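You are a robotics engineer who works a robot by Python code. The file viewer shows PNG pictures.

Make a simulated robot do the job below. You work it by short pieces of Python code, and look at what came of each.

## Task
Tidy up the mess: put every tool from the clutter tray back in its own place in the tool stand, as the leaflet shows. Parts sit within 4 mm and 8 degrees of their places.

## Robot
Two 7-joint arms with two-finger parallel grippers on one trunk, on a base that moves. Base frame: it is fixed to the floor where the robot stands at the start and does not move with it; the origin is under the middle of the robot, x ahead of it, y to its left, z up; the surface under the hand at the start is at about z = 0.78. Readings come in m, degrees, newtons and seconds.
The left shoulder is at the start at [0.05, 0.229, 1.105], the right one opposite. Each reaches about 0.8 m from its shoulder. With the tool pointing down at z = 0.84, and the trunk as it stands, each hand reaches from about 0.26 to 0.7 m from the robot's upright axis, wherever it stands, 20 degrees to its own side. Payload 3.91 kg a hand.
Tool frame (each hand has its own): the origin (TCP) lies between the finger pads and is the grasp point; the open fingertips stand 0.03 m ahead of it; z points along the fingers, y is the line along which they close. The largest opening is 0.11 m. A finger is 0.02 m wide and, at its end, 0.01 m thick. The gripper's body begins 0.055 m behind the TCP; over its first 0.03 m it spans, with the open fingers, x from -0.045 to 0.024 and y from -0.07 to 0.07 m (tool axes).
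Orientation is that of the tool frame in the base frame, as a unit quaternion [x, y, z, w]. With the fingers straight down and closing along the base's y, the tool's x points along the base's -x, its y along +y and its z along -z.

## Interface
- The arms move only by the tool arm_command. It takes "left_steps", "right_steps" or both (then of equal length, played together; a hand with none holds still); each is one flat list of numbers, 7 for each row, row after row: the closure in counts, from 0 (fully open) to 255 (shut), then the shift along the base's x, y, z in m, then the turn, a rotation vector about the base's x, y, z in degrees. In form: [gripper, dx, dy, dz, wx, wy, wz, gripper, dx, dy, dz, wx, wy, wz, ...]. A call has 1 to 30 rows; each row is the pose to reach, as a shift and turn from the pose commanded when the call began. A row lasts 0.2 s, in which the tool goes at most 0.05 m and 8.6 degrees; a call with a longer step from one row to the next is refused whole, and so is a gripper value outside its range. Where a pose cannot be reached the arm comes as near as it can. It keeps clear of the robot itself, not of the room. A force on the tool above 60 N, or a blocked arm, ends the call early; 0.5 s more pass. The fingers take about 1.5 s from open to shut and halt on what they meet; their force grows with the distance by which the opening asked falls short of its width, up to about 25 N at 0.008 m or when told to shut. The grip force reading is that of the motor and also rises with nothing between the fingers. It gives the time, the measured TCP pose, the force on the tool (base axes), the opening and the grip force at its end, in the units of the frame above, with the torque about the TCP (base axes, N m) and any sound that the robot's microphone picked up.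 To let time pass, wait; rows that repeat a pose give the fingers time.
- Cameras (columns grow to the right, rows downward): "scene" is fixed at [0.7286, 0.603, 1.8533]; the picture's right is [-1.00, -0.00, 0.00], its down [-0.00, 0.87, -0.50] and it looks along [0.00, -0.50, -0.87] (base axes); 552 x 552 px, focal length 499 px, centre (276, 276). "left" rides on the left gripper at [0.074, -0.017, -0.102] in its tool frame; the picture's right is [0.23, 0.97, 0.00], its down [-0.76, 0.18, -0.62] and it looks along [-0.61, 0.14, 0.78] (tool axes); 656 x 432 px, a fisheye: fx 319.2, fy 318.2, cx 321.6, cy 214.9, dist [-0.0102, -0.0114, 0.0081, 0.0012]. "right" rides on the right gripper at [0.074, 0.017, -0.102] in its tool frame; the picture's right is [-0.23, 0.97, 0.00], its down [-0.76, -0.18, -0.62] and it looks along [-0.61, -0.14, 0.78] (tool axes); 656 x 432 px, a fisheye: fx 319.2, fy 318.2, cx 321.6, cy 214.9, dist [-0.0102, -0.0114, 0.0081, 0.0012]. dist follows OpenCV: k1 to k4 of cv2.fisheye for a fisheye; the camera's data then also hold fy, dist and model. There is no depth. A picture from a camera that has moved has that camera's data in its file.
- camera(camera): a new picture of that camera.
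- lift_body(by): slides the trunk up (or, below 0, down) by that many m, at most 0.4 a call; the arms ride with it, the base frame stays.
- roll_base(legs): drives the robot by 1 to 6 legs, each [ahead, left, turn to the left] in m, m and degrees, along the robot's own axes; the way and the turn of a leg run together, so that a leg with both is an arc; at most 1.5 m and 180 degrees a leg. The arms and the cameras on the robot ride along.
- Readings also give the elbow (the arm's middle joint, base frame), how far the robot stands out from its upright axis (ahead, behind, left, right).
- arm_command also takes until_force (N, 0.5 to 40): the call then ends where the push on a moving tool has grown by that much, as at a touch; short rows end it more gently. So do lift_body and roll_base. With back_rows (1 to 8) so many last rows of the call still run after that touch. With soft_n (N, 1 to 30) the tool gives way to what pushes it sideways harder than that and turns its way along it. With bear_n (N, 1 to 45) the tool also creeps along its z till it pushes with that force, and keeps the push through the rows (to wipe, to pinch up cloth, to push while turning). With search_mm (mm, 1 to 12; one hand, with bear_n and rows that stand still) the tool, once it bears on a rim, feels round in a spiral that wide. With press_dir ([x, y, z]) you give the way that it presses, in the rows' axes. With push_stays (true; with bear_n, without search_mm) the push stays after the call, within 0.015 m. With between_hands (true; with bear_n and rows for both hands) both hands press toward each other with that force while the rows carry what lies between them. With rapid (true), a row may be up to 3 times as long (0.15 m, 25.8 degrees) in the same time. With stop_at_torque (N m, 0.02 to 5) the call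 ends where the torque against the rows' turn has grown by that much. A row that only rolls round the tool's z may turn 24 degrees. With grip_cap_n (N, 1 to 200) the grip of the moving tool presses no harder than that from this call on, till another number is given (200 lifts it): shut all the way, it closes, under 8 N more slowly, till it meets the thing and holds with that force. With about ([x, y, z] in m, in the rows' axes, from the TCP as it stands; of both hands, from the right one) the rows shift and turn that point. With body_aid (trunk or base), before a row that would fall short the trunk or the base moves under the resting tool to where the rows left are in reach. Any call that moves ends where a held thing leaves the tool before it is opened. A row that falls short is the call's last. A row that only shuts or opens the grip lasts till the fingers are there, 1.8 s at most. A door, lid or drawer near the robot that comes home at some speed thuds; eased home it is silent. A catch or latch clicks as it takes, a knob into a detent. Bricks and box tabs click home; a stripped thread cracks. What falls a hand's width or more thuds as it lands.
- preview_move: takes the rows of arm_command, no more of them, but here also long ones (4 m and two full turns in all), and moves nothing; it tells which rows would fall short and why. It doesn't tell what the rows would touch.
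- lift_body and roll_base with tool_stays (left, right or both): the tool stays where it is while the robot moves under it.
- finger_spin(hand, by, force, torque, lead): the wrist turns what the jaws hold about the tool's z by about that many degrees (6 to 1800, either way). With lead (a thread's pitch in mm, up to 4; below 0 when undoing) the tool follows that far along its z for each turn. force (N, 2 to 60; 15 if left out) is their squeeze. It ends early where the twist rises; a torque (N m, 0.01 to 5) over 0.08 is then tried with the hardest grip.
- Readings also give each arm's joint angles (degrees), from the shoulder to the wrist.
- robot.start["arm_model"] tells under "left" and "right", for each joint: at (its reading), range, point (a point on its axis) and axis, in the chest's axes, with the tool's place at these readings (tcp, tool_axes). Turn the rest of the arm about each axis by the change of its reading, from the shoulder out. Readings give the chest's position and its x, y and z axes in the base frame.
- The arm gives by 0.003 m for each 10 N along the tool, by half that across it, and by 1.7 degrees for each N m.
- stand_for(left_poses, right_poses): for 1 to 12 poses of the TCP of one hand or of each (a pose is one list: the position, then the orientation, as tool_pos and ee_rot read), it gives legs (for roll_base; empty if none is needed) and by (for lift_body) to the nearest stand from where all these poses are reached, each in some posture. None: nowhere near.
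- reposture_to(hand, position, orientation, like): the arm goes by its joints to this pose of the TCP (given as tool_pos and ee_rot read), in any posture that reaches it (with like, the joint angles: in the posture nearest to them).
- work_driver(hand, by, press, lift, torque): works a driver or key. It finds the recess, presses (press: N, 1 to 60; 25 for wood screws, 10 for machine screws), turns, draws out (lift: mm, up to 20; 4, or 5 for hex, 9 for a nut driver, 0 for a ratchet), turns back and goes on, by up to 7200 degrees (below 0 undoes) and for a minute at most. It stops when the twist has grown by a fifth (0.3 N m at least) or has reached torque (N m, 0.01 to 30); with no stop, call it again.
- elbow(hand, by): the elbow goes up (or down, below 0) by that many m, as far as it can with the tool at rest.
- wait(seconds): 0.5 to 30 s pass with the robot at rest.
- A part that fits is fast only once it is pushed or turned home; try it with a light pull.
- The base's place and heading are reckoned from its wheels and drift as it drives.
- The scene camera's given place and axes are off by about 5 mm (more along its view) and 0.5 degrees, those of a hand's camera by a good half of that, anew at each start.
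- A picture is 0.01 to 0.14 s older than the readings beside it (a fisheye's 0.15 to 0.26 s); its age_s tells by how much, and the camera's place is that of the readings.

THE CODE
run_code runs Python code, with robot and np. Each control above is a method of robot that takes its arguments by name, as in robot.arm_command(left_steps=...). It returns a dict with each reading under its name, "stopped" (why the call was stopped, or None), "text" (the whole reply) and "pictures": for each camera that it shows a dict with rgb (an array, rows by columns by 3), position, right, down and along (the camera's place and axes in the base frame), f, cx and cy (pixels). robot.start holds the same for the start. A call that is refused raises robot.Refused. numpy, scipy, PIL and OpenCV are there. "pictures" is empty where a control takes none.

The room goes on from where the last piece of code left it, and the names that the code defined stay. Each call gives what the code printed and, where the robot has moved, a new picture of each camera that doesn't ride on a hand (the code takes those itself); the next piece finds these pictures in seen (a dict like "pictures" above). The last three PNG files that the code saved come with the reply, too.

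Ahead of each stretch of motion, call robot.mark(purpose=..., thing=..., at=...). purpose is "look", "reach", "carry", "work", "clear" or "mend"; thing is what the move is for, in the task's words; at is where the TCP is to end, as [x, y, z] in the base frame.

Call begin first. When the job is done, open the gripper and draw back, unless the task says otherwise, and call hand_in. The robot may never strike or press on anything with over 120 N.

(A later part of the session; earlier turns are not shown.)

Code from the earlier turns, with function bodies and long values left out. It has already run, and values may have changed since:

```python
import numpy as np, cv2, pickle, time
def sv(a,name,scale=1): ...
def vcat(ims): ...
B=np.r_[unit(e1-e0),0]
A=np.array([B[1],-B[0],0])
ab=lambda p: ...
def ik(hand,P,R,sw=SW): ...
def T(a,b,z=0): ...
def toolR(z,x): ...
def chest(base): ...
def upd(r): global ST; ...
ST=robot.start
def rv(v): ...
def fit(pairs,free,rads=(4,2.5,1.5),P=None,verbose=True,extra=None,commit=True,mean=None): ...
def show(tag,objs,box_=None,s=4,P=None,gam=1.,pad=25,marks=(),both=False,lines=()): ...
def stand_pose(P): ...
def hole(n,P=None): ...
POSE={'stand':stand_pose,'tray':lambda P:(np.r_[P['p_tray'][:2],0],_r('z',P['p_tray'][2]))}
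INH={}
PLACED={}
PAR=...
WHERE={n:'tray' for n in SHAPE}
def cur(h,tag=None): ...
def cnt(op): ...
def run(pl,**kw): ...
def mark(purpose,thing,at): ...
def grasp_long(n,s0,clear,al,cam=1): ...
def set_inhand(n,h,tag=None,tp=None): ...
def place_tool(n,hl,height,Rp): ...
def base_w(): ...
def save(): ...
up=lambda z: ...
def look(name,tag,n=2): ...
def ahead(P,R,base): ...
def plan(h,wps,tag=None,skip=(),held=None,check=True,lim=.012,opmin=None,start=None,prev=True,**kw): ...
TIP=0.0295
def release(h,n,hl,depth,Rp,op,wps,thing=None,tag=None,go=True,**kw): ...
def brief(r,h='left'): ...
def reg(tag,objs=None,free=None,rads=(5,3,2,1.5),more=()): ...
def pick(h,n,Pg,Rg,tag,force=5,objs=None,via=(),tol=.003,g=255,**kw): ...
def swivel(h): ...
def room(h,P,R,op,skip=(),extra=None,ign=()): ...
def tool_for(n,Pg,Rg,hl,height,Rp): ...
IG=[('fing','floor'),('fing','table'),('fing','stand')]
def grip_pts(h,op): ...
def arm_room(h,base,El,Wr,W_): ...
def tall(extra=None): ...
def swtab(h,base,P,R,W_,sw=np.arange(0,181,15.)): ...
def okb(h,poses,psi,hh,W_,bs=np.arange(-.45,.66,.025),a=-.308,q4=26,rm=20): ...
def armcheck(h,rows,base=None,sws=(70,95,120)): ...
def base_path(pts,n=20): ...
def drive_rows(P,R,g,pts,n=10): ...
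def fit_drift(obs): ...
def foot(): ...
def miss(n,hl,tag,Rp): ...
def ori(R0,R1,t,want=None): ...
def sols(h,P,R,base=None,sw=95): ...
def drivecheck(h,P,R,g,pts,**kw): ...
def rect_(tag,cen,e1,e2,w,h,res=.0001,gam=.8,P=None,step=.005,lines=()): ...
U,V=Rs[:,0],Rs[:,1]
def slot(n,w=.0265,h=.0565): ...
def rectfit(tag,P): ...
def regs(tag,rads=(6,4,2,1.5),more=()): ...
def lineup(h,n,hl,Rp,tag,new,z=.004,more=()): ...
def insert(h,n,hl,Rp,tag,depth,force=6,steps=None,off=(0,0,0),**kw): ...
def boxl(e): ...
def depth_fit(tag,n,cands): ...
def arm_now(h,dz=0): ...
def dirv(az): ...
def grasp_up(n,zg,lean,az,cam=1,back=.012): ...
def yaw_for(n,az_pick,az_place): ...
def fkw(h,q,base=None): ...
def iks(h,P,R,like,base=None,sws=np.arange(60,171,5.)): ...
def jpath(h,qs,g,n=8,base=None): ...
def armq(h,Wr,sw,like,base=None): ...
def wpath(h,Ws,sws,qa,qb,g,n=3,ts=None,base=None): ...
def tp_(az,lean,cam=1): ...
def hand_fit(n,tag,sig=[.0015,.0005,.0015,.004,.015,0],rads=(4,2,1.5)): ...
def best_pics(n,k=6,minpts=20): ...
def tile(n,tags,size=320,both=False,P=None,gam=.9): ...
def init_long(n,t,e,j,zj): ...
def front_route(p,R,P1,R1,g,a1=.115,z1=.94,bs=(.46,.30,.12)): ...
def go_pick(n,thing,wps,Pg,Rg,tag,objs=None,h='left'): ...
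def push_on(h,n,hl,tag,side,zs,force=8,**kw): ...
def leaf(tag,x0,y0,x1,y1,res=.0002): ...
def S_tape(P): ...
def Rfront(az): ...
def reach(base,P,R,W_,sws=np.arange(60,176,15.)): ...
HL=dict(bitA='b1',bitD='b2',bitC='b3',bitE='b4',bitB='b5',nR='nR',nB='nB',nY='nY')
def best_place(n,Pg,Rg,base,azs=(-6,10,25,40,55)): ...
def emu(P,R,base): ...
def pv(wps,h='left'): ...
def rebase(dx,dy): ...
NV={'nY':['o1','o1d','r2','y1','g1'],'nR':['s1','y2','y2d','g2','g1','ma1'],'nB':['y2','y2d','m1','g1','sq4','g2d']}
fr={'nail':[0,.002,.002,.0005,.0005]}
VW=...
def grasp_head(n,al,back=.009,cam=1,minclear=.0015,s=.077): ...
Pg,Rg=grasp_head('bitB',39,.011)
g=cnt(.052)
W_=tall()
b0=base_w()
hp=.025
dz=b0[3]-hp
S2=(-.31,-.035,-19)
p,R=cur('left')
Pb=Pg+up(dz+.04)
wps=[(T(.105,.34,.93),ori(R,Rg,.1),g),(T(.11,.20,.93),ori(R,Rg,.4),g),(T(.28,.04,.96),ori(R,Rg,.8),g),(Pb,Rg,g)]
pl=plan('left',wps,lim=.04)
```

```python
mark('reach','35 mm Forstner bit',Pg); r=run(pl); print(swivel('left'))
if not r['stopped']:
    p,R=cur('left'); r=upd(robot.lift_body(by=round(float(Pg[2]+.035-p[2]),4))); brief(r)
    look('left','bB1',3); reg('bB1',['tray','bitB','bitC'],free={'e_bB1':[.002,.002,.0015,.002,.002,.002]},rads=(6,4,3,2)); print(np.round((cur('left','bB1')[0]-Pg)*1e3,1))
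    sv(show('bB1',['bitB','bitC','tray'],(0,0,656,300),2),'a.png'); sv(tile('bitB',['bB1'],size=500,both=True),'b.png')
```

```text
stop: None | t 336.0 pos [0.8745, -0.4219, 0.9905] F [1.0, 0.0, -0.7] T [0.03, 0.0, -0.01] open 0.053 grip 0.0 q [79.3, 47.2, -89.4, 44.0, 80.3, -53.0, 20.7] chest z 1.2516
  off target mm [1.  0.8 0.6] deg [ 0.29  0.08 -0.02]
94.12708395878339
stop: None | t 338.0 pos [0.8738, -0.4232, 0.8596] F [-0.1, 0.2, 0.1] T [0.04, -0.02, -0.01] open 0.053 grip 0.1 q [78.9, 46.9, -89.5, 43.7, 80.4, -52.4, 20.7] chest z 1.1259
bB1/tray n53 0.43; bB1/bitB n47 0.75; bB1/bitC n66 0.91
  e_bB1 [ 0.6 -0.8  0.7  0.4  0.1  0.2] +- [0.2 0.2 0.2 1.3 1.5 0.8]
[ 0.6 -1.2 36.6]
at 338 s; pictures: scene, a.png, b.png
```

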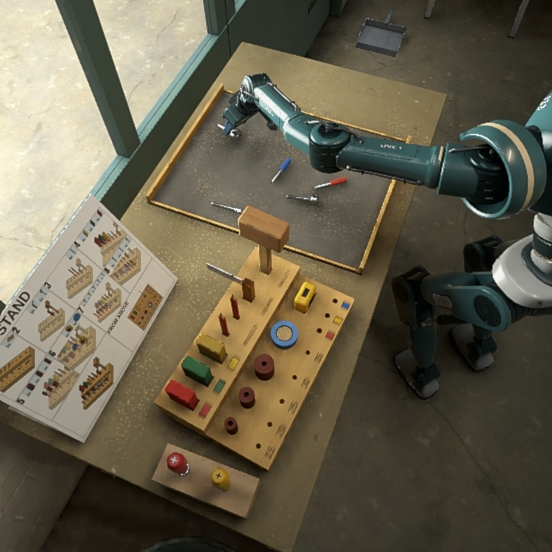

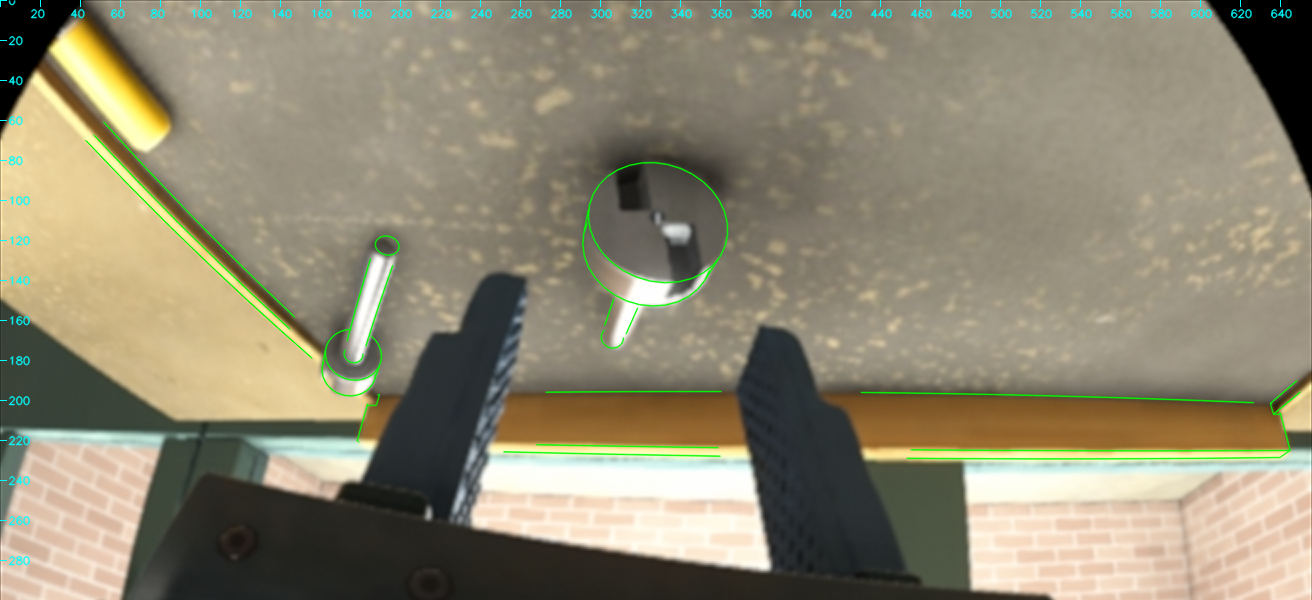

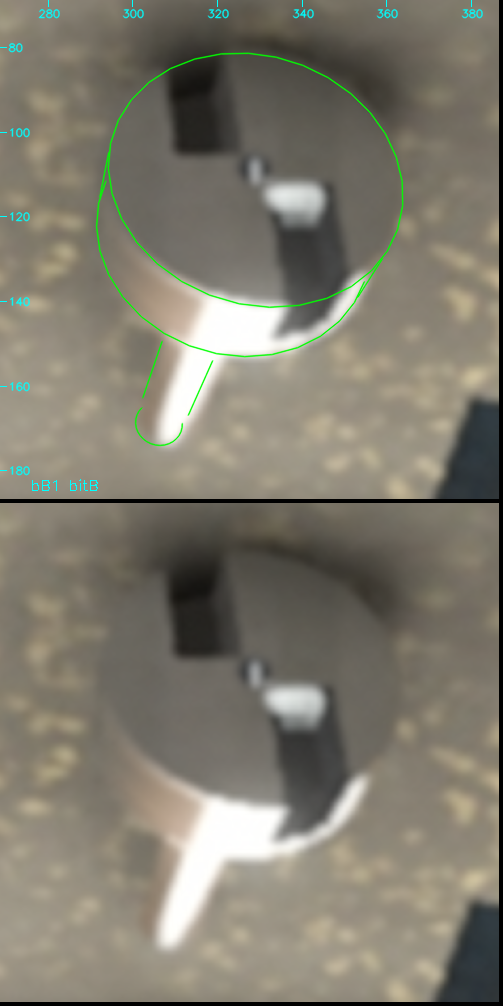

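```python
t3=pick('left','bitB',Pg,Rg,'bB1',objs=['tray','bitB','bitC'],tol=.004)
if t3:
    WHERE['bitB']='tray'; set_inhand('bitB','left','bB1d'); sv(show(t3,['bitB'],(250,110,390,260),4.5,both=True),'b.png'); print(INH['bitB'])
```

```text
clear: fing-floor 3.6@4, fing-bitB 9.0@3, fing-table 11.7@4 (4 rows)
stop: None | t 339.9 pos [0.8734, -0.4218, 0.8228] F [1.1, -0.8, -0.1] T [0.02, 0.0, 0.0] open 0.053 grip 0.1 q [74.3, 44.9, -88.2, 40.1, 80.9, -48.0, 19.2] chest z 1.1258
  off target mm [-0.1  0.9 -1.1] deg [-0.25  0.15 -0.29]
bB1d/tray n32 0.23; bB1d/bitB n35 0.24; bB1d/bitC n62 0.77
  e_bB1d [ 1.   0.2  0.5  2.1 -1.7  0.1] +- [0.2 0.2 0.2 1.3 1.3 0.8]
left to go mm [-0.8 -1.2  0.6]
part shift [-0.4  1.   5.4]
stop: None | t 341.1 pos [0.8731, -0.4214, 0.823] F [0.8, 0.1, -0.3] T [-0.01, -0.02, 0.02] open 0.0331 grip 24.9 q [74.3, 45.1, -88.3, 40.3, 80.8, -48.0, 19.5] chest z 1.1258
bB1dg/tray n35 0.32; bB1dg/bitC n67 0.55
  e_bB1dg [ 1.   0.7 -1.   2.1 -1.4 -1.6] +- [0.2 0.6 0.3 1.3 1.7 1.5]
in hand [-0.0615  0.      0.066 ]
(array([-0.0602,  0.    ,  0.0667]), array([[ 0.7755, -0.    , -0.6313],
       [-0.    , -1.    , -0.    ],
       [-0.6313,  0.    , -0.7755]]), array([0.  , 0.  , 0.02]))
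at 341 s; pictures: scene, b.png
```

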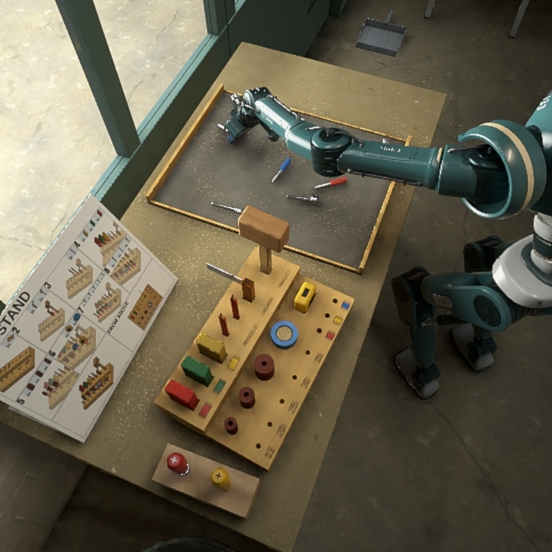

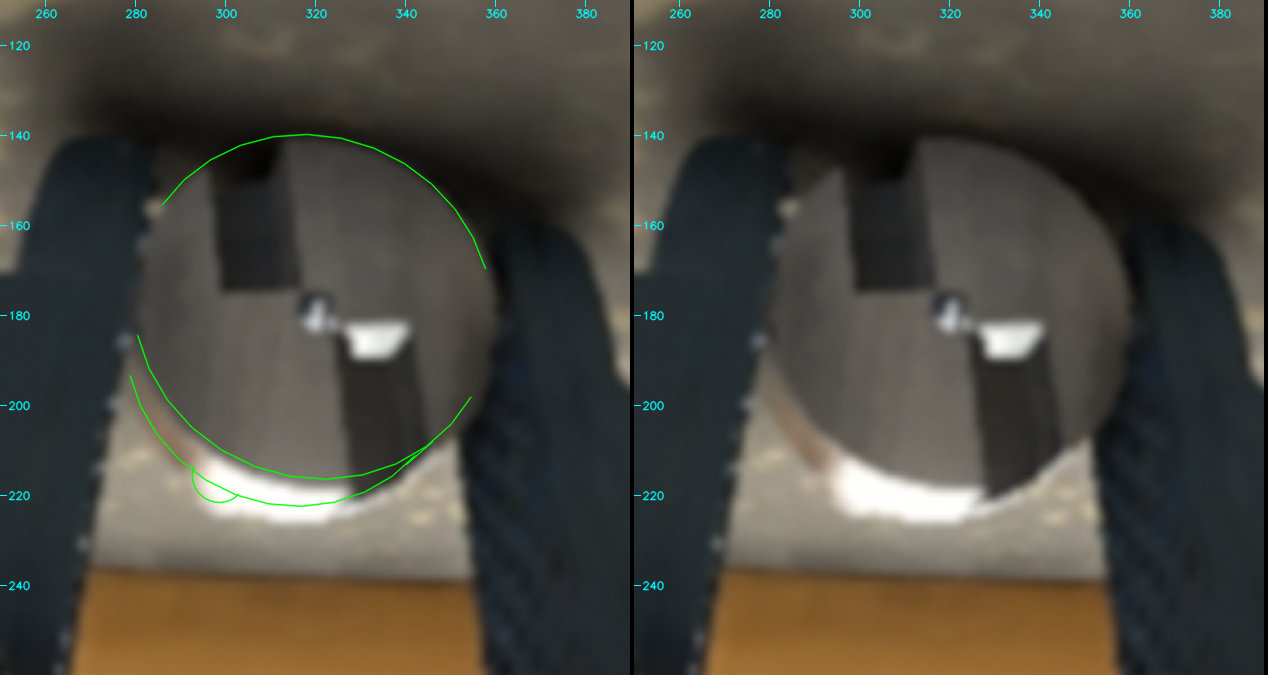

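```python
RpB=Rfront(8); mark('carry','35 mm Forstner bit',place_tool('bitB','b5',-.03,RpB)[0])
r=upd(robot.lift_body(by=.127)); brief(r); look('left','bB2',4)
PAR['f_bitB']=np.array([.0173]); hand_fit('bitB','bB2',sig=[.001,.0005,.001,.005,.012,.005],rads=(4,2.5,1.5)); sv(show('bB2',['bitB'],(250,110,390,260),4.5,both=True),'b.png')
p,R=cur('left'); P1,R1=place_tool('bitB','b5',.007,RpB); Pd,Rd=place_tool('bitB','b5',-.036,RpB); print(ab(P1),P1[2])
Pm=T(.095,.27,P1[2]+.055); Pb,Rb=ahead(Pm,R1,S2); print(ab(Pb),ori(R,Rb,None),ST['left_joint angles']); hh=base_w()[3]
for want in (150,-150):
    wps=[(p+(Pb-p)*t+up(.02*np.sin(np.pi*t)),ori(R,Rb,t,want),255) for t in (.25,.5,.75,1)]
    print(want,ori(R,Rb,None,want)); pv(wps+[emu(P1+up(.05),R1,S2+(hh,)),emu(Pd,Rd,S2+(hh,))])
```

```text
stop: None | t 343.3 pos [0.8726, -0.4218, 0.9486] F [0.3, 0.7, -0.8] T [0.04, 0.03, 0.0] open 0.0331 grip 24.8 q [75.0, 45.3, -89.2, 40.8, 81.3, -48.2, 19.7] chest z 1.249
bB2/bitB n30 0.17
  h_bitB [-0.4  0.2 -0.8  0.8 -1.6  1. ] +- [0.4 0.2 0.5 4.7 5.3 4.5]
[0.094 0.443] 0.9214905673630075
[0.19  0.078] (np.float64(174.48251844002212), np.float64(22.898303215850554)) [75.0, 45.3, -89.2, 40.8, 81.3, -48.2, 19.7]
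150 (np.float64(174.48251844002212), np.float64(22.898303215850554))
left hand would fall short: row 4 (row 4: joint 4 at its end (1 is at the shoulder); short by 0.009 m and 4.0 degrees; another posture of the arm reaches the last pose; with body_aid the robot looks for a place from which the rows are in reach)
-150 (np.float64(-185.51748155997788), np.float64(22.898303215850554))
left hand would fall short: row 4 (row 4: the arm would meet the robot's body; short by 0.014 m and 7.0 degrees; another posture of the arm reaches the last pose; with body_aid the robot looks for a place from which the rows are in reach)
at 343 s; pictures: scene, b.png
```

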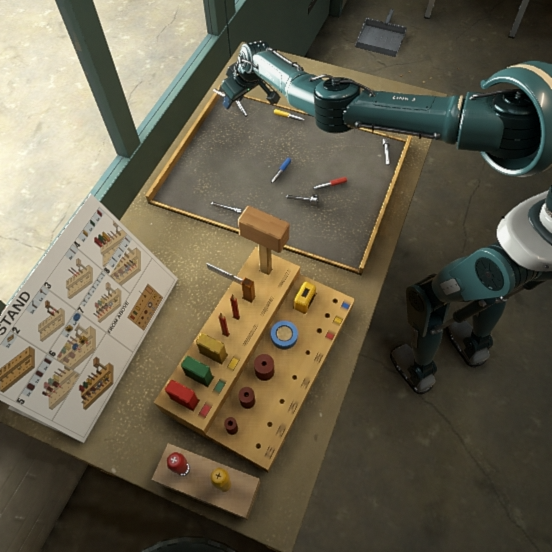

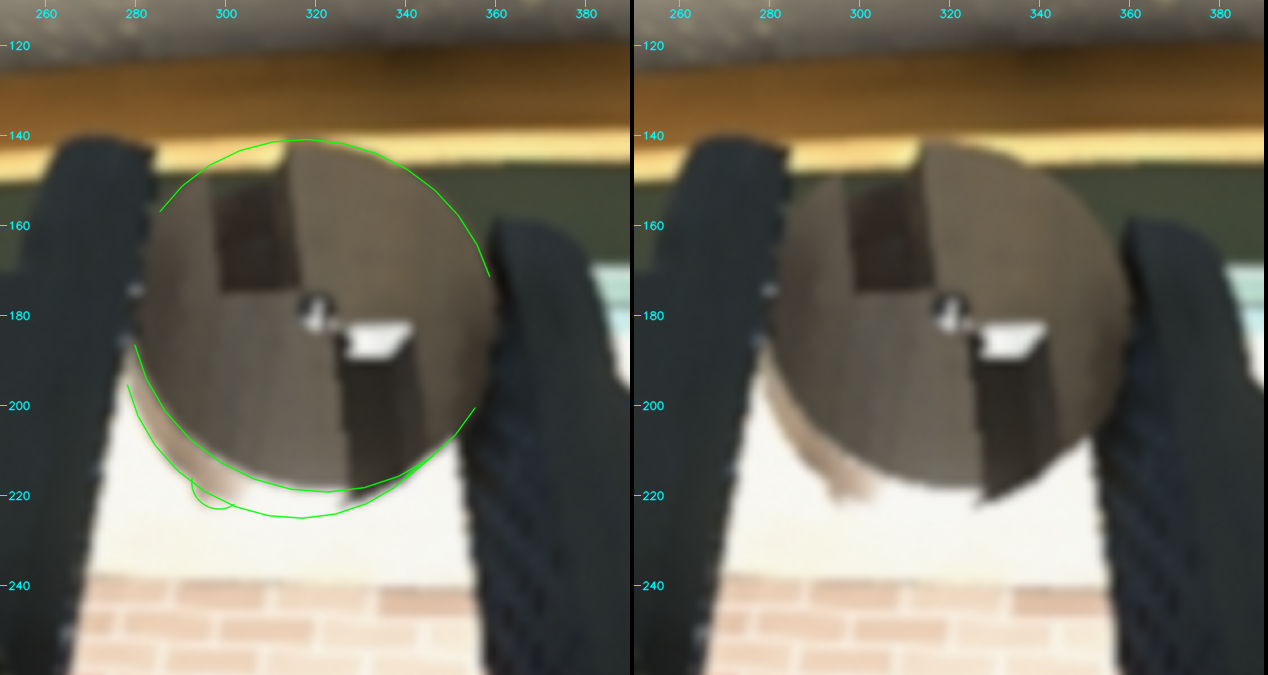

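```python
for az in (-15,-6,10,25,40):
    Rp_=Rfront(az); P1,R1=place_tool('bitB','b5',.007,Rp_); Pd,Rd=place_tool('bitB','b5',-.038,Rp_)
    c,Rc=chest(base_w()); r_=ik('left',Rc.T@(Pd-c),Rc.T@Rd,np.radians(np.arange(30,196,15.)))
    print(az,[(int(round(s_)),np.round(q).astype(int).tolist()) for q,s_,m in zip(r_[0],r_[3],r_[4]) if m>0 and abs(q[4])<=90])
    for want in (170,-170):
        wps=[(T(.33,.02,.96),ori(R,R1,.35,want)),(T(.15,.16,.95),ori(R,R1,.7,want)),(T(.10,.32,.955),ori(R,R1,.92,want)),(P1+up(.025),R1),(Pd,Rd)]
        print('  ',want,end=' '); pv(wps)
```

```text
-15 [(30, [-27, 3, 105, 87, 74, -83, 105]), (45, [-37, 2, 94, 87, 84, -73, 107]), (60, [-47, 2, 84, 87, -85, 62, -73]), (75, [-57, 4, 73, 87, -73, 52, -75])]
   170 every row is in reach
   -170 every row is in reach
-6 [(30, [-25, -1, 104, 93, 71, -77, 113]), (45, [-36, -2, 94, 93, 80, -66, 116]), (60, [-46, -2, 83, 93, 90, -55, 117]), (75, [-57, 0, 72, 93, -79, 44, -64])]
   170 every row is in reach
   -170 left hand would fall short: row 2 (row 2: joint 4 at its end (1 is at the shoulder); short by 0.006 m and 2.0 degrees; another posture of the arm reaches the last pose; with body_aid the robot looks for a place from which the rows are in reach)
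10 [(30, [-22, -7, 102, 103, 62, -65, 129]), (45, [-34, -8, 91, 103, 68, -54, 135]), (60, [-45, -7, 79, 103, 73, -43, 140]), (75, [-57, -4, 69, 103, 79, -31, 145])]
   170 left hand would fall short: row 2, 3 (row 2: joint 4 at its end (1 is at the shoulder); short by 0.031 m and 7.0 degrees; another posture of the arm reaches the last pose; with body_aid the robot looks for a place from which the rows are in reach)
   -170 left hand would fall short: row 2, 3 (row 2: joint 4 at its end (1 is at the shoulder); short by 0.033 m and 10.0 degrees; another posture of the arm reaches the last pose; with body_aid the robot looks for a place from which the rows are in reach)
25 [(30, [-21, -12, 97, 110, 47, -54, 149]), (45, [-33, -12, 86, 110, 48, -45, 160]), (75, [-57, -6, 64, 110, 40, -27, -170])]
   170 left hand would fall short: row 2, 3 (row 2: joint 4 at its end (1 is at the shoulder); short by 0.03 m and 6.0 degrees; another posture of the arm reaches the last pose; with body_aid the robot looks for a place from which the rows are in reach)
   -170 left hand would fall short: row 2, 3, 4, 5 (row 2: joint 4 at its end (1 is at the shoulder); short by 0.035 m and 12.0 degrees; another posture of the arm reaches the last pose; with body_aid the robot looks for a place from which the rows are in reach)
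40 [(45, [-34, -13, 79, 114, 21, -44, -168]), (60, [-46, -9, 68, 114, 15, -40, -150]), (75, [-57, -3, 58, 114, 7, -37, -129]), (195, [40, 104, -142, 114, -23, -67, 6])]
   170 left hand would fall short: row 2, 3, 4 (row 2: joint 4 at its end (1 is at the shoulder); short by 0.018 m and 3.0 degrees; another posture of the arm reaches the last pose; with body_aid the robot looks for a place from which the rows are in reach)
   -170 left hand would fall short: row 2, 3, 4, 5 (row 2: joint 4 at its end (1 is at the shoulder); short by 0.022 m and 8.0 degrees; another posture of the arm reaches the last pose; with body_aid the robot looks for a place from which the rows are in reach)
at 343 s; pictures: scene
```

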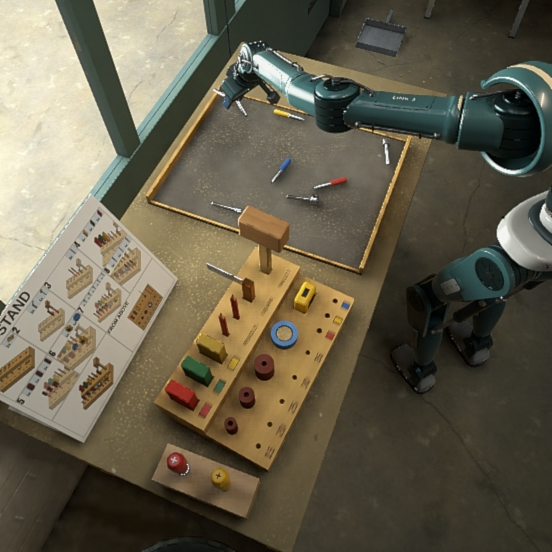

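```python
def minL(h,rows,base=None):
    c,Rc=chest(base or base_w()); S=c+Rc@[.05,.229*(1 if h=='left' else -1),0]; L=[np.linalg.norm(P-R[:,2]*.19-S) for P,R,*_ in rows]; print('shoulder-wrist %.3f..%.3f (row %d)'%(min(L),max(L),np.argmin(L)+1))
RpB=Rfront(-10); P1,R1=place_tool('bitB','b5',.007,RpB); Pd,Rd=place_tool('bitB','b5',-.038,RpB)
for want in (170,-170):
    wps=[(T(.34,.02,.95),ori(R,R1,.35,want),255),(T(.18,.17,.945),ori(R,R1,.7,want),255),(T(.095,.31,.95),ori(R,R1,.92,want),255),(P1+up(.03)-B*.015,R1,255),(P1,R1,255,.5)]
    pl=plan('left',wps+[(Pd,Rd,255)],held='bitB',lim=.04); armcheck('left',pl['rows'],sws=(50,70,100,130)); minL('left',pl['rows'])
    for i in range(0,len(pl['rows']),5): sols('left',*pl['rows'][i][:2],sw=70)
```

```text
clear: held-stand -22.0@31, held-table 6.4@31, held-roll 18.4@31, fing-stand 24.2@31, fing-roll 24.7@31, held-tape 28.3@24 (31 rows)
every row is in reach
arm room by swivel (50, 70, 100, 130) [ 73.  53. 111. 134.] rows [ 6  7 11 15] swivel now 96
shoulder-wrist 0.255..0.583 (row 19)
[[63, 43, -56, 42, 59, -57, 16], [63, 43, -56, 42, -121, 57, -164]]
[[29, 60, -30, 87, 44, -65, 5], [29, 60, -30, 87, -136, 65, -175]]
[[-21, 58, 13, 117, 32, -67, -25], [-21, 58, 13, 117, -148, 67, 155]]
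[[-52, 35, 37, 134, 24, -59, -71], [-52, 35, 37, 134, -156, 59, 109], [128, 145, -143, 134, 24, -59, -71], [128, 145, -143, 134, -156, 59, 109]]
[[-60, -2, 57, 136, 52, -45, -155], [-60, -2, 57, 136, -128, 45, 25]]
[[-59, -4, 79, 110, 93, -52, 132], [-59, -4, 79, 110, -87, 52, -48]]
[[-53, 1, 76, 91, 100, -51, 111], [-53, 1, 76, 91, -80, 51, -69]]
clear: held-stand -22.1@32, held-table 6.4@33, held-tape 8.6@25, held-roll 18.4@33, fing-stand 24.2@33, fing-roll 24.7@33 (33 rows)
every row is in reach
arm room by swivel (50, 70, 100, 130) [ 73.  53. 110. 130.] rows [ 6  7 12 16] swivel now 96
shoulder-wrist 0.257..0.583 (row 20)
[[63, 43, -56, 42, 59, -57, 17], [63, 43, -56, 42, -121, 57, -163]]
[[30, 60, -31, 84, 46, -63, 66], [30, 60, -31, 84, -134, 63, -114]]
[[-14, 60, 7, 112, 34, -66, 110], [-14, 60, 7, 112, -146, 66, -70]]
[[-48, 42, 34, 131, 27, -59, 139], [-48, 42, 34, 131, -153, 59, -41], [132, 138, -146, 131, 27, -59, 139], [132, 138, -146, 131, -153, 59, -41]]
[[-60, 10, 49, 138, 37, -47, 144], [-60, 10, 49, 138, -143, 47, -36]]
[[-58, -10, 72, 125, 80, -49, 128], [-58, -10, 72, 125, -100, 49, -52]]
[[-55, 0, 78, 94, 99, -52, 115], [-55, 0, 78, 94, -81, 52, -65]]
at 343 s; pictures: scene
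```

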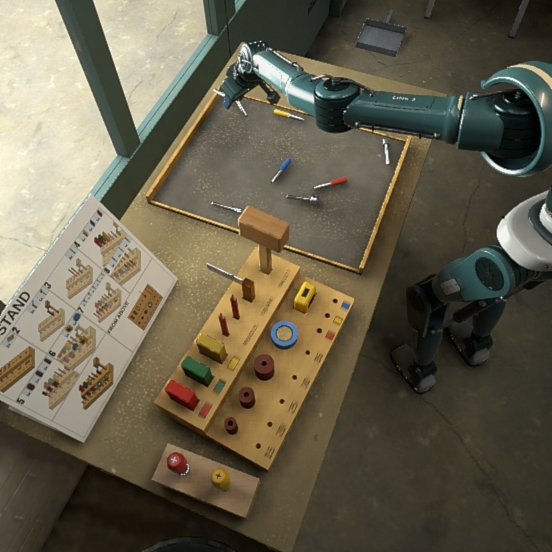

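```python
want=-170
wps=[(T(.34,.02,.95),ori(R,R1,.4,want),255),(T(.185,.17,.945),ori(R,R1,.8,want),255),(T(.09,.30,.95),ori(R,R1,.98,want),255),(P1+up(.03)-B*.015,R1,255),(P1,R1,255,.5)]
pl=plan('left',wps+[(Pd,Rd,255)],held='bitB',lim=.04); armcheck('left',pl['rows'],sws=(50,70,100,130)); minL('left',pl['rows'])
```

```text
clear: held-stand -22.1@34, held-table 6.4@35, held-roll 18.4@35, held-tape 22.1@27, fing-stand 24.2@35, fing-roll 24.7@35 (35 rows)
every row is in reach
arm room by swivel (50, 70, 100, 130) [ 72.  53. 109. 128.] rows [ 7  8 14 18] swivel now 96
shoulder-wrist 0.258..0.583 (row 23)
at 343 s; pictures: scene
```

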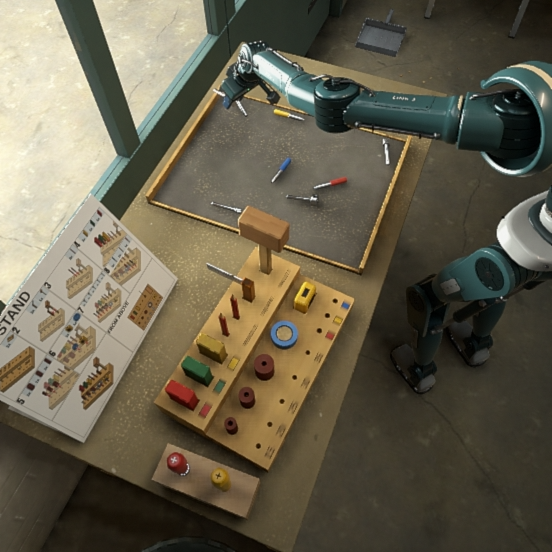

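```python
pl=plan('left',wps,held='bitB',lim=.03,hold=1,w=9.6,prev=False); print(robot.preview_move(left_steps=pl['steps'])['text'])
if len(pl['rows'])<=30:
    r=run(pl,rapid=True); print(swivel('left')); upd(robot.wait(seconds=.5)); look('left','bB3',4); regs('bB3',rads=(8,5,3,2,1.5)); dd=miss('bitB','b5','bB3',RpB)
    sv(show('bB3',['stand','bitB','roll','tape','dL'],(0,0,656,300),2),'a.png'); sv(show('bB3',['bitB','stand'],(250,130,390,260),4.5,both=True,gam=.7),'b.png')
```

```text
clear: held-stand 7.0@28, held-tape 21.4@21, held-roll 28.0@26 (29 rows)
every row is in reach
stop: None | t 350.6 pos [0.6695, 0.2439, 0.9211] F [-0.1, -0.4, -1.3] T [0.0, 0.02, 0.0] open 0.0331 grip 24.9 q [-48.4, -0.7, 87.3, 96.8, 91.3, -62.1, 119.0] chest z 1.2502
  off target mm [ 0.6  0.2 -0.4] deg [-0.05  0.15  0.02]
58.39634607302425
bB3/stand n240 0.21
  e_bB3 [ 0.4  1.   0.1 -0.7 -3.4 -0.2] +- [0.2 0.3 0.2 1.3 1.5 0.6]
foot - hole (u,v,z) mm [-1.3   0.07  6.84] turn deg [ 0.06 -0.09 -0.16]
at 351 s; pictures: scene, a.png, b.png
```

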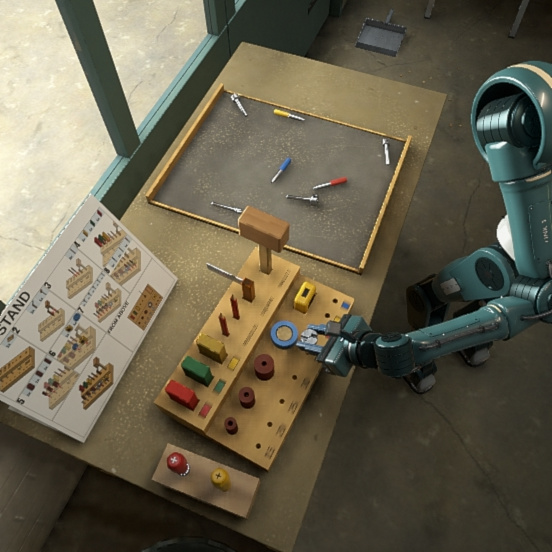

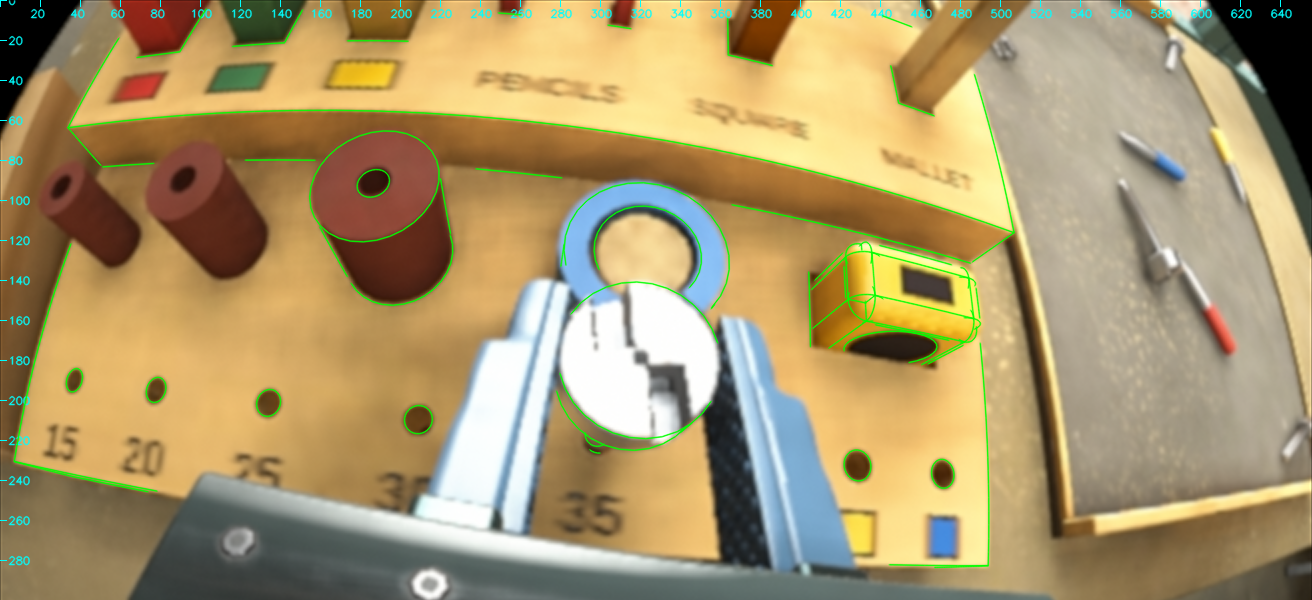

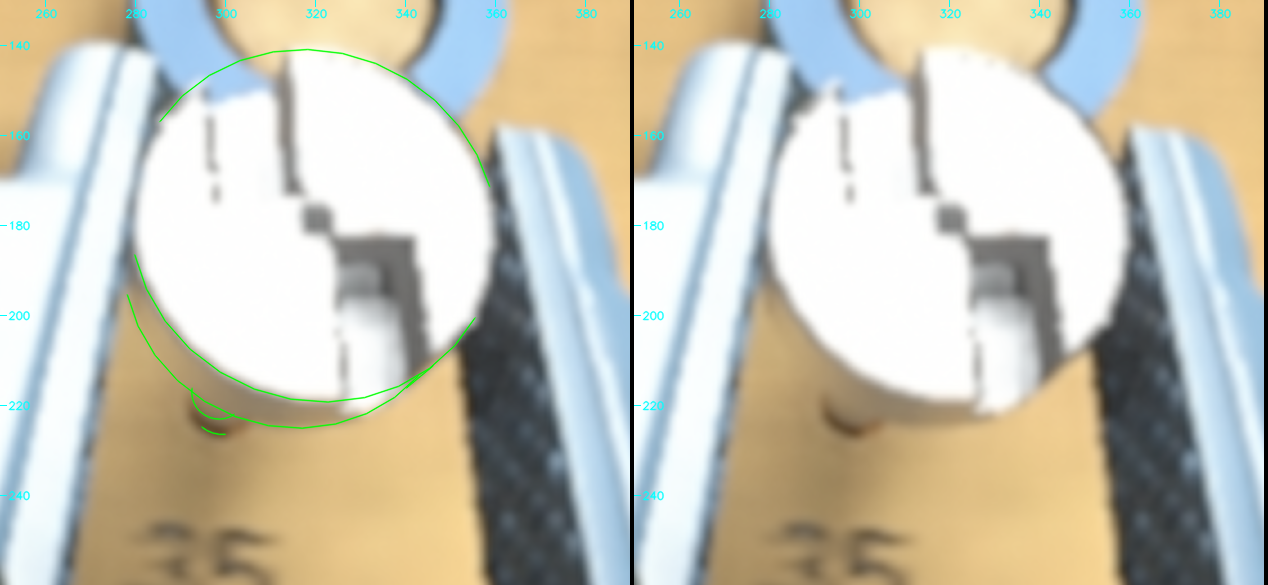

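```python
r=insert('left','bitB','b5',RpB,'bB3',.04,force=6)
look('left','bB4',3); PAR['e_bB4']=PAR['e_bB3'].copy(); regs('bB4'); dd=miss('bitB','b5','bB4',RpB); sv(show('bB4',['stand','bitB'],(0,0,656,300),2),'a.png')
```

```text
clear: all over 8 mm (7 rows)
stop: stopped in row 14 (left hand): the force on the tool changed by as much as was asked; the  | t 354.5 pos [0.6676, 0.2426, 0.8808] F [-0.1, 1.0, 0.3] T [0.05, -0.05, 0.03] open 0.0331 grip 24.9 q [-45.1, -0.7, 85.1, 91.6, 90.6, -60.2, 113.1] chest z 1.2501
  off target mm [-1.4 -1.1  9.3] deg [-0.12 -0.1   0.02]
foot height mm -33.7
bB4/stand n169 0.29
  e_bB4 [ 1.9  1.4  0.2  0.1  0.2 -2.6] +- [0.2 0.2 0.2 1.2 1.9 0.7]
foot - hole (u,v,z) mm [ -0.28   0.49 -33.1 ] turn deg [ 0.06 -0.09 -0.2 ]
at 354 s; pictures: scene, a.png
```

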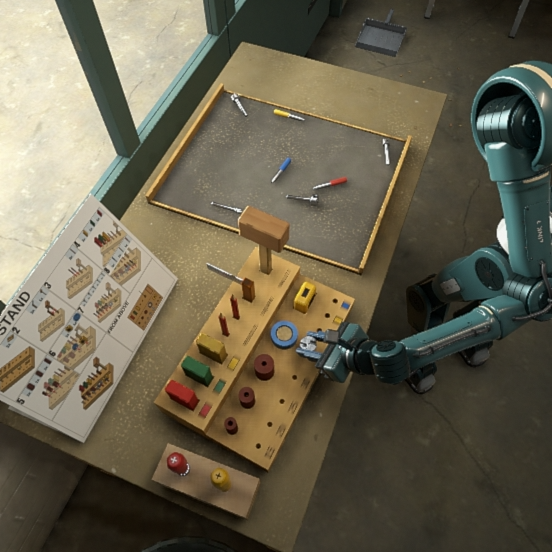

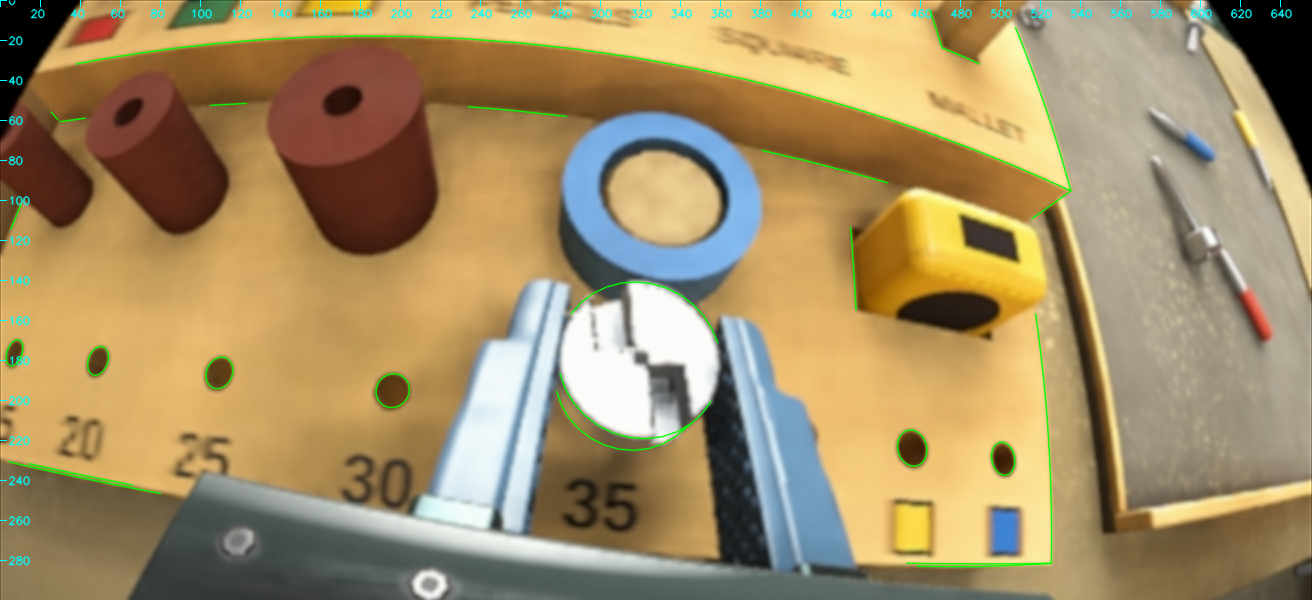

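```python
r=release('left','bitB','b5',.034,RpB,.046,[up(.03)-V*.02],'35 mm Forstner bit'); save()
look('left','bB5',3); regs('bB5'); look('scene','S27',2)
def placed_fit(n,pairs):
    """tilt and depth of a placed part from pictures"""
    hl,d0,R0=PLACED[n]; PAR['pl']=np.zeros(4); old=globals()['placed_pose']
    def pp(m,P):
        if m!=n: return old(m,P)
        x=P['pl']; Rs_=stand_pose(P)[1]; return hole(hl,P)-up(d0+x[0]),rv(Rs_@[x[1],x[2],0])@Rs_@R0
    globals()['placed_pose']=pp
    try: P2=fit([(t,n) for t in pairs],{'pl':[.003,.03,.03,0]},rads=(5,3,2),commit=False,verbose=0); x=P2['pl']; print(n,'depth %.1f tilt'%((d0+x[0])*1e3),np.round(np.degrees(x[1:3]),1))
    finally: globals()['placed_pose']=old; PAR.pop('pl')
placed_fit('bitB',['bB5','S27']); sv(show('bB5',['bitB','stand'],(200,80,440,260),2.7,both=True),'a.png')
W_=tall(); SWS=np.arange(30,176,15.)
for n,al in (('bitE',30),('bitD',10),('bitA',30),('nR',30),('nB',20)):
    Pg,Rg=grasp_head(n,al) if n[0]=='b' else grasp_long(n,.085,.0015,al,1)
    print(n,'pick',reach(base_w(),Pg,Rg,W_,SWS),'place',[reach(base_w(),*tool_for(n,Pg,Rg,HL[n],-.034,Rfront(az)),W_,SWS) for az in (-20,-6,10,25,40)])
```

```text
clear: fing-bitB 3.8@3 (5 rows)
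stop: None | t 356.0 pos [0.6503, 0.2509, 0.911] F [-0.4, -0.4, -0.1] T [0.02, 0.02, -0.04] open 0.0461 grip 0.0 q [-48.4, -3.2, 87.6, 96.2, 92.8, -62.5, 115.4] chest z 1.2502
  off target mm [ 0.6 -0.7  0.2] deg [ 0.03  0.1  -0.01]
bB5/stand n204 0.21
  e_bB5 [ 1.9 -0.2 -2.3  2.  -3.8  0.6] +- [0.2 0.3 0.2 1.2 1.7 0.7]
bitB depth 37.8 tilt [-0.9  1. ]
bitE pick 7 place [4, 4, 4, 4, 4]
bitD pick 7 place [0, 0, 7, 5, 5]
bitA pick 8 place [0, 0, 0, 4, 4]
nR pick 7 place [4, 4, 1, 0, 1]
nB pick 8 place [1, 0, 0, 0, 1]
at 356 s; pictures: scene, a.png
```

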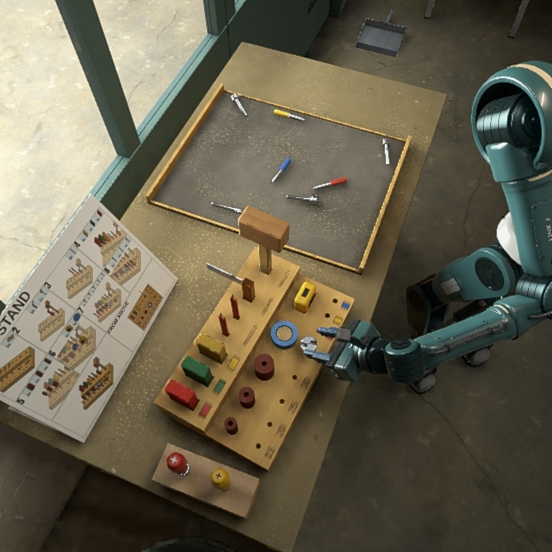

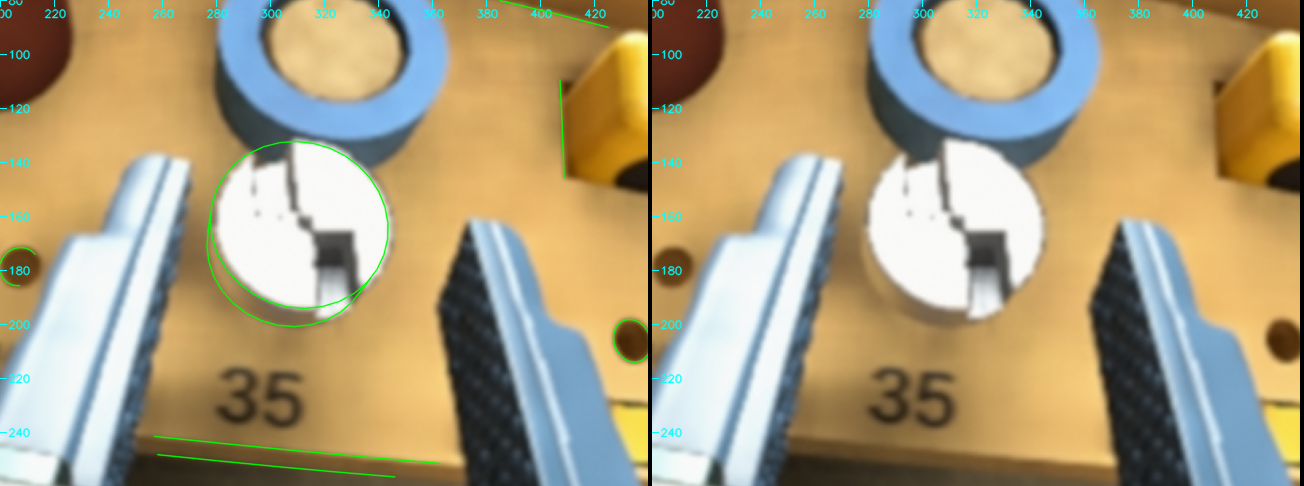

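```python
def grasp_head(n,al,clear=.0015,cam=1,deep=.011):
    p,R=POSE[n](PAR); hc=(p+R@[.077,0,0])[2]-PAR['zf'][0]; clear=max(clear,hc-deep); h=hc-clear; a=np.radians(al)
    lo=min(h/np.tan(max(a,.02)),.02/np.cos(a)-h*np.tan(a)); hi=h*np.tan(a); return grasp_long(n,.077+(lo-hi)/2,clear,al,cam)
def passage(p,R,P1,R1,g,want=None,ts=(.4,.8,.98),z=.95):
    """from the tray to the front row (or back, with ts reversed), round the shoulder"""
    return [(T(a,b,z),ori(R,R1,t,want),g) for (a,b),t in zip(((.185,.17),(.09,.30)),ts[1:])]
Pg,Rg=grasp_head('bitA',24); g=cnt(.032); p,R=cur('left'); print(room('left',Pg,Rg,.032,skip=('bitA',),ign=IG),ori(R,Rg,None),swtab('left',base_w(),Pg,Rg,W_,np.arange(45,136,15.))); sols('left',Pg,Rg,sw=70)
for want in (170,):
    wps=[(T(.085,.31,.94),ori(R,Rg,.15,want),g),(T(.185,.17,.935),ori(R,Rg,.5,want),g),(T(.31,.115,.90),ori(R,Rg,.85,want),g),(Pg+up(.045)-A*.01,Rg,g),(Pg+up(.022),Rg,g,.7)]
    pl=plan('left',wps+[(Pg,Rg,g)],lim=.04,w=9.6); armcheck('left',pl['rows'],sws=(40,55,70,85,100,130)); minL('left',pl['rows'])
RpA=Rfront(28); Pd,Rd=tool_for('bitA',Pg,Rg,'b1',-.036,RpA); print(room('left',Pd,Rd,.026,skip=('bitA',))); sols('left',Pd,Rd,sw=55); sols('left',Pd,Rd,sw=165)
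```

```text
(26.2, 'fing', 'tray') (np.float64(169.65457261526507), np.float64(30.168372084404066)) (np.float64(72.79756846011605), array([45.6988, 50.6524, 56.672 , 63.5803, 70.7976, 49.1811, 11.1845]), array([72.0379, 52.9852, 37.6992, 33.8905, 45.1575, 63.5508, 80.3482]))
[[2, 55, -5, 73, 43, -60, 39], [2, 55, -5, 73, -137, 60, -141]]
clear: fing-floor 1.5@24, fing-bitA 9.1@23, fing-table 9.6@24, fing-bitB 10.8@1, fing-tray 26.3@24 (24 rows)
every row is in reach
arm room by swivel (40, 55, 70, 85, 100, 130) [76. 56. 39. 33. 40. 75.] rows [21 21 22 23 24 24] swivel now 59
shoulder-wrist 0.259..0.515 (row 10)
(27.8, 'fing', 'stand')
[[-44, 18, 88, 53, 114, -31, 102], [-44, 18, 88, 53, -66, 31, -78]]
[]
at 356 s; pictures: scene
```

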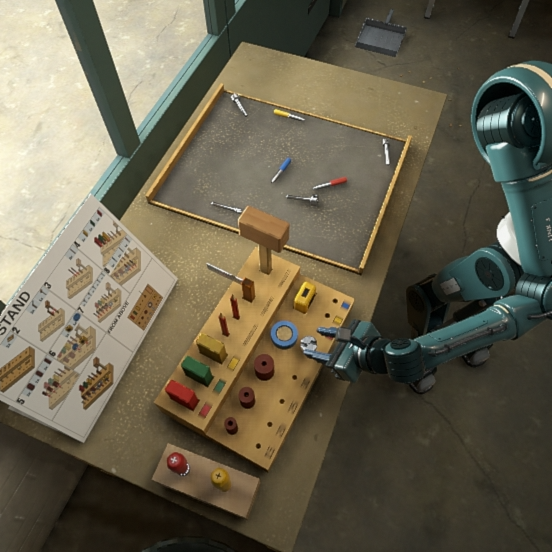

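```python
wps[0]=(T(.075,.32,.945),ori(R,Rg,.15,170),cnt(.04))
def go_pick(n,thing,wps,Pg,Rg,tag,objs=None,h='left',w=9.6):
    pl=plan(h,wps,hold=1,w=w,prev=False); mark('reach',thing,Pg); r=run(pl,rapid=w>8.5); print('swivel',round(swivel(h)))
    look(h,tag,3); reg(tag,objs,free={'e_'+tag:[.0015,.0015,.001,.002,.002,.002]},rads=(6,4,3,2)); d=cur(h,tag)[0]-Pg; print('hand - grasp',np.round(d*1e3,1))
    P2=fit([(tag,n)],{'p_'+n:[.002,.002,.02]},rads=(4,3,2),commit=False); sh=P2['p_'+n]-PAR['p_'+n]; print('shift',np.round(sh*1e3,1))
    sv(show(tag,[n,'tray'],(0,0,656,300),2),'a.png'); sv(tile(n,[tag],size=420,both=True),'b.png')
    return (not r['stopped']) and np.abs(sh[:2]).max()<.002 and np.abs(d[:2]).max()<.005
ok=go_pick('bitA','15 mm Forstner bit',wps,Pg,Rg,'bA1',objs=['tray','bitA','bitC']); print(ok)
```

```text
clear: fing-bitB 11.1@1 (24 rows)
stop: None | t 361.1 pos [0.8497, -0.1635, 0.8435] F [-0.8, 0.2, 0.5] T [-0.02, -0.02, 0.0] open 0.0326 grip 0.0 q [0.8, 58.5, -5.6, 76.2, 45.8, -62.0, 41.2] chest z 1.2504
  off target mm [-1.3 -0.3 -0.7] deg [-0.06  0.16 -0.07]
swivel 73
bA1/tray n10 0.40; bA1/bitA n65 0.79
  e_bA1 [ 0.5 -0.4 -0.2 -0.6 -0.1  0.3] +- [0.7 0.2 0.6 1.4 1.9 1.8]
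hand - grasp [-0.8 -0.8 21.3]
bA1/bitA n58 0.48
  p_bitA [ 915.7 -213.4 2796. ] +- [0.3 0.3 3.9]
shift [ -1.1  -1.2 -20.3]
True
at 361 s; pictures: scene, a.png, b.png
```

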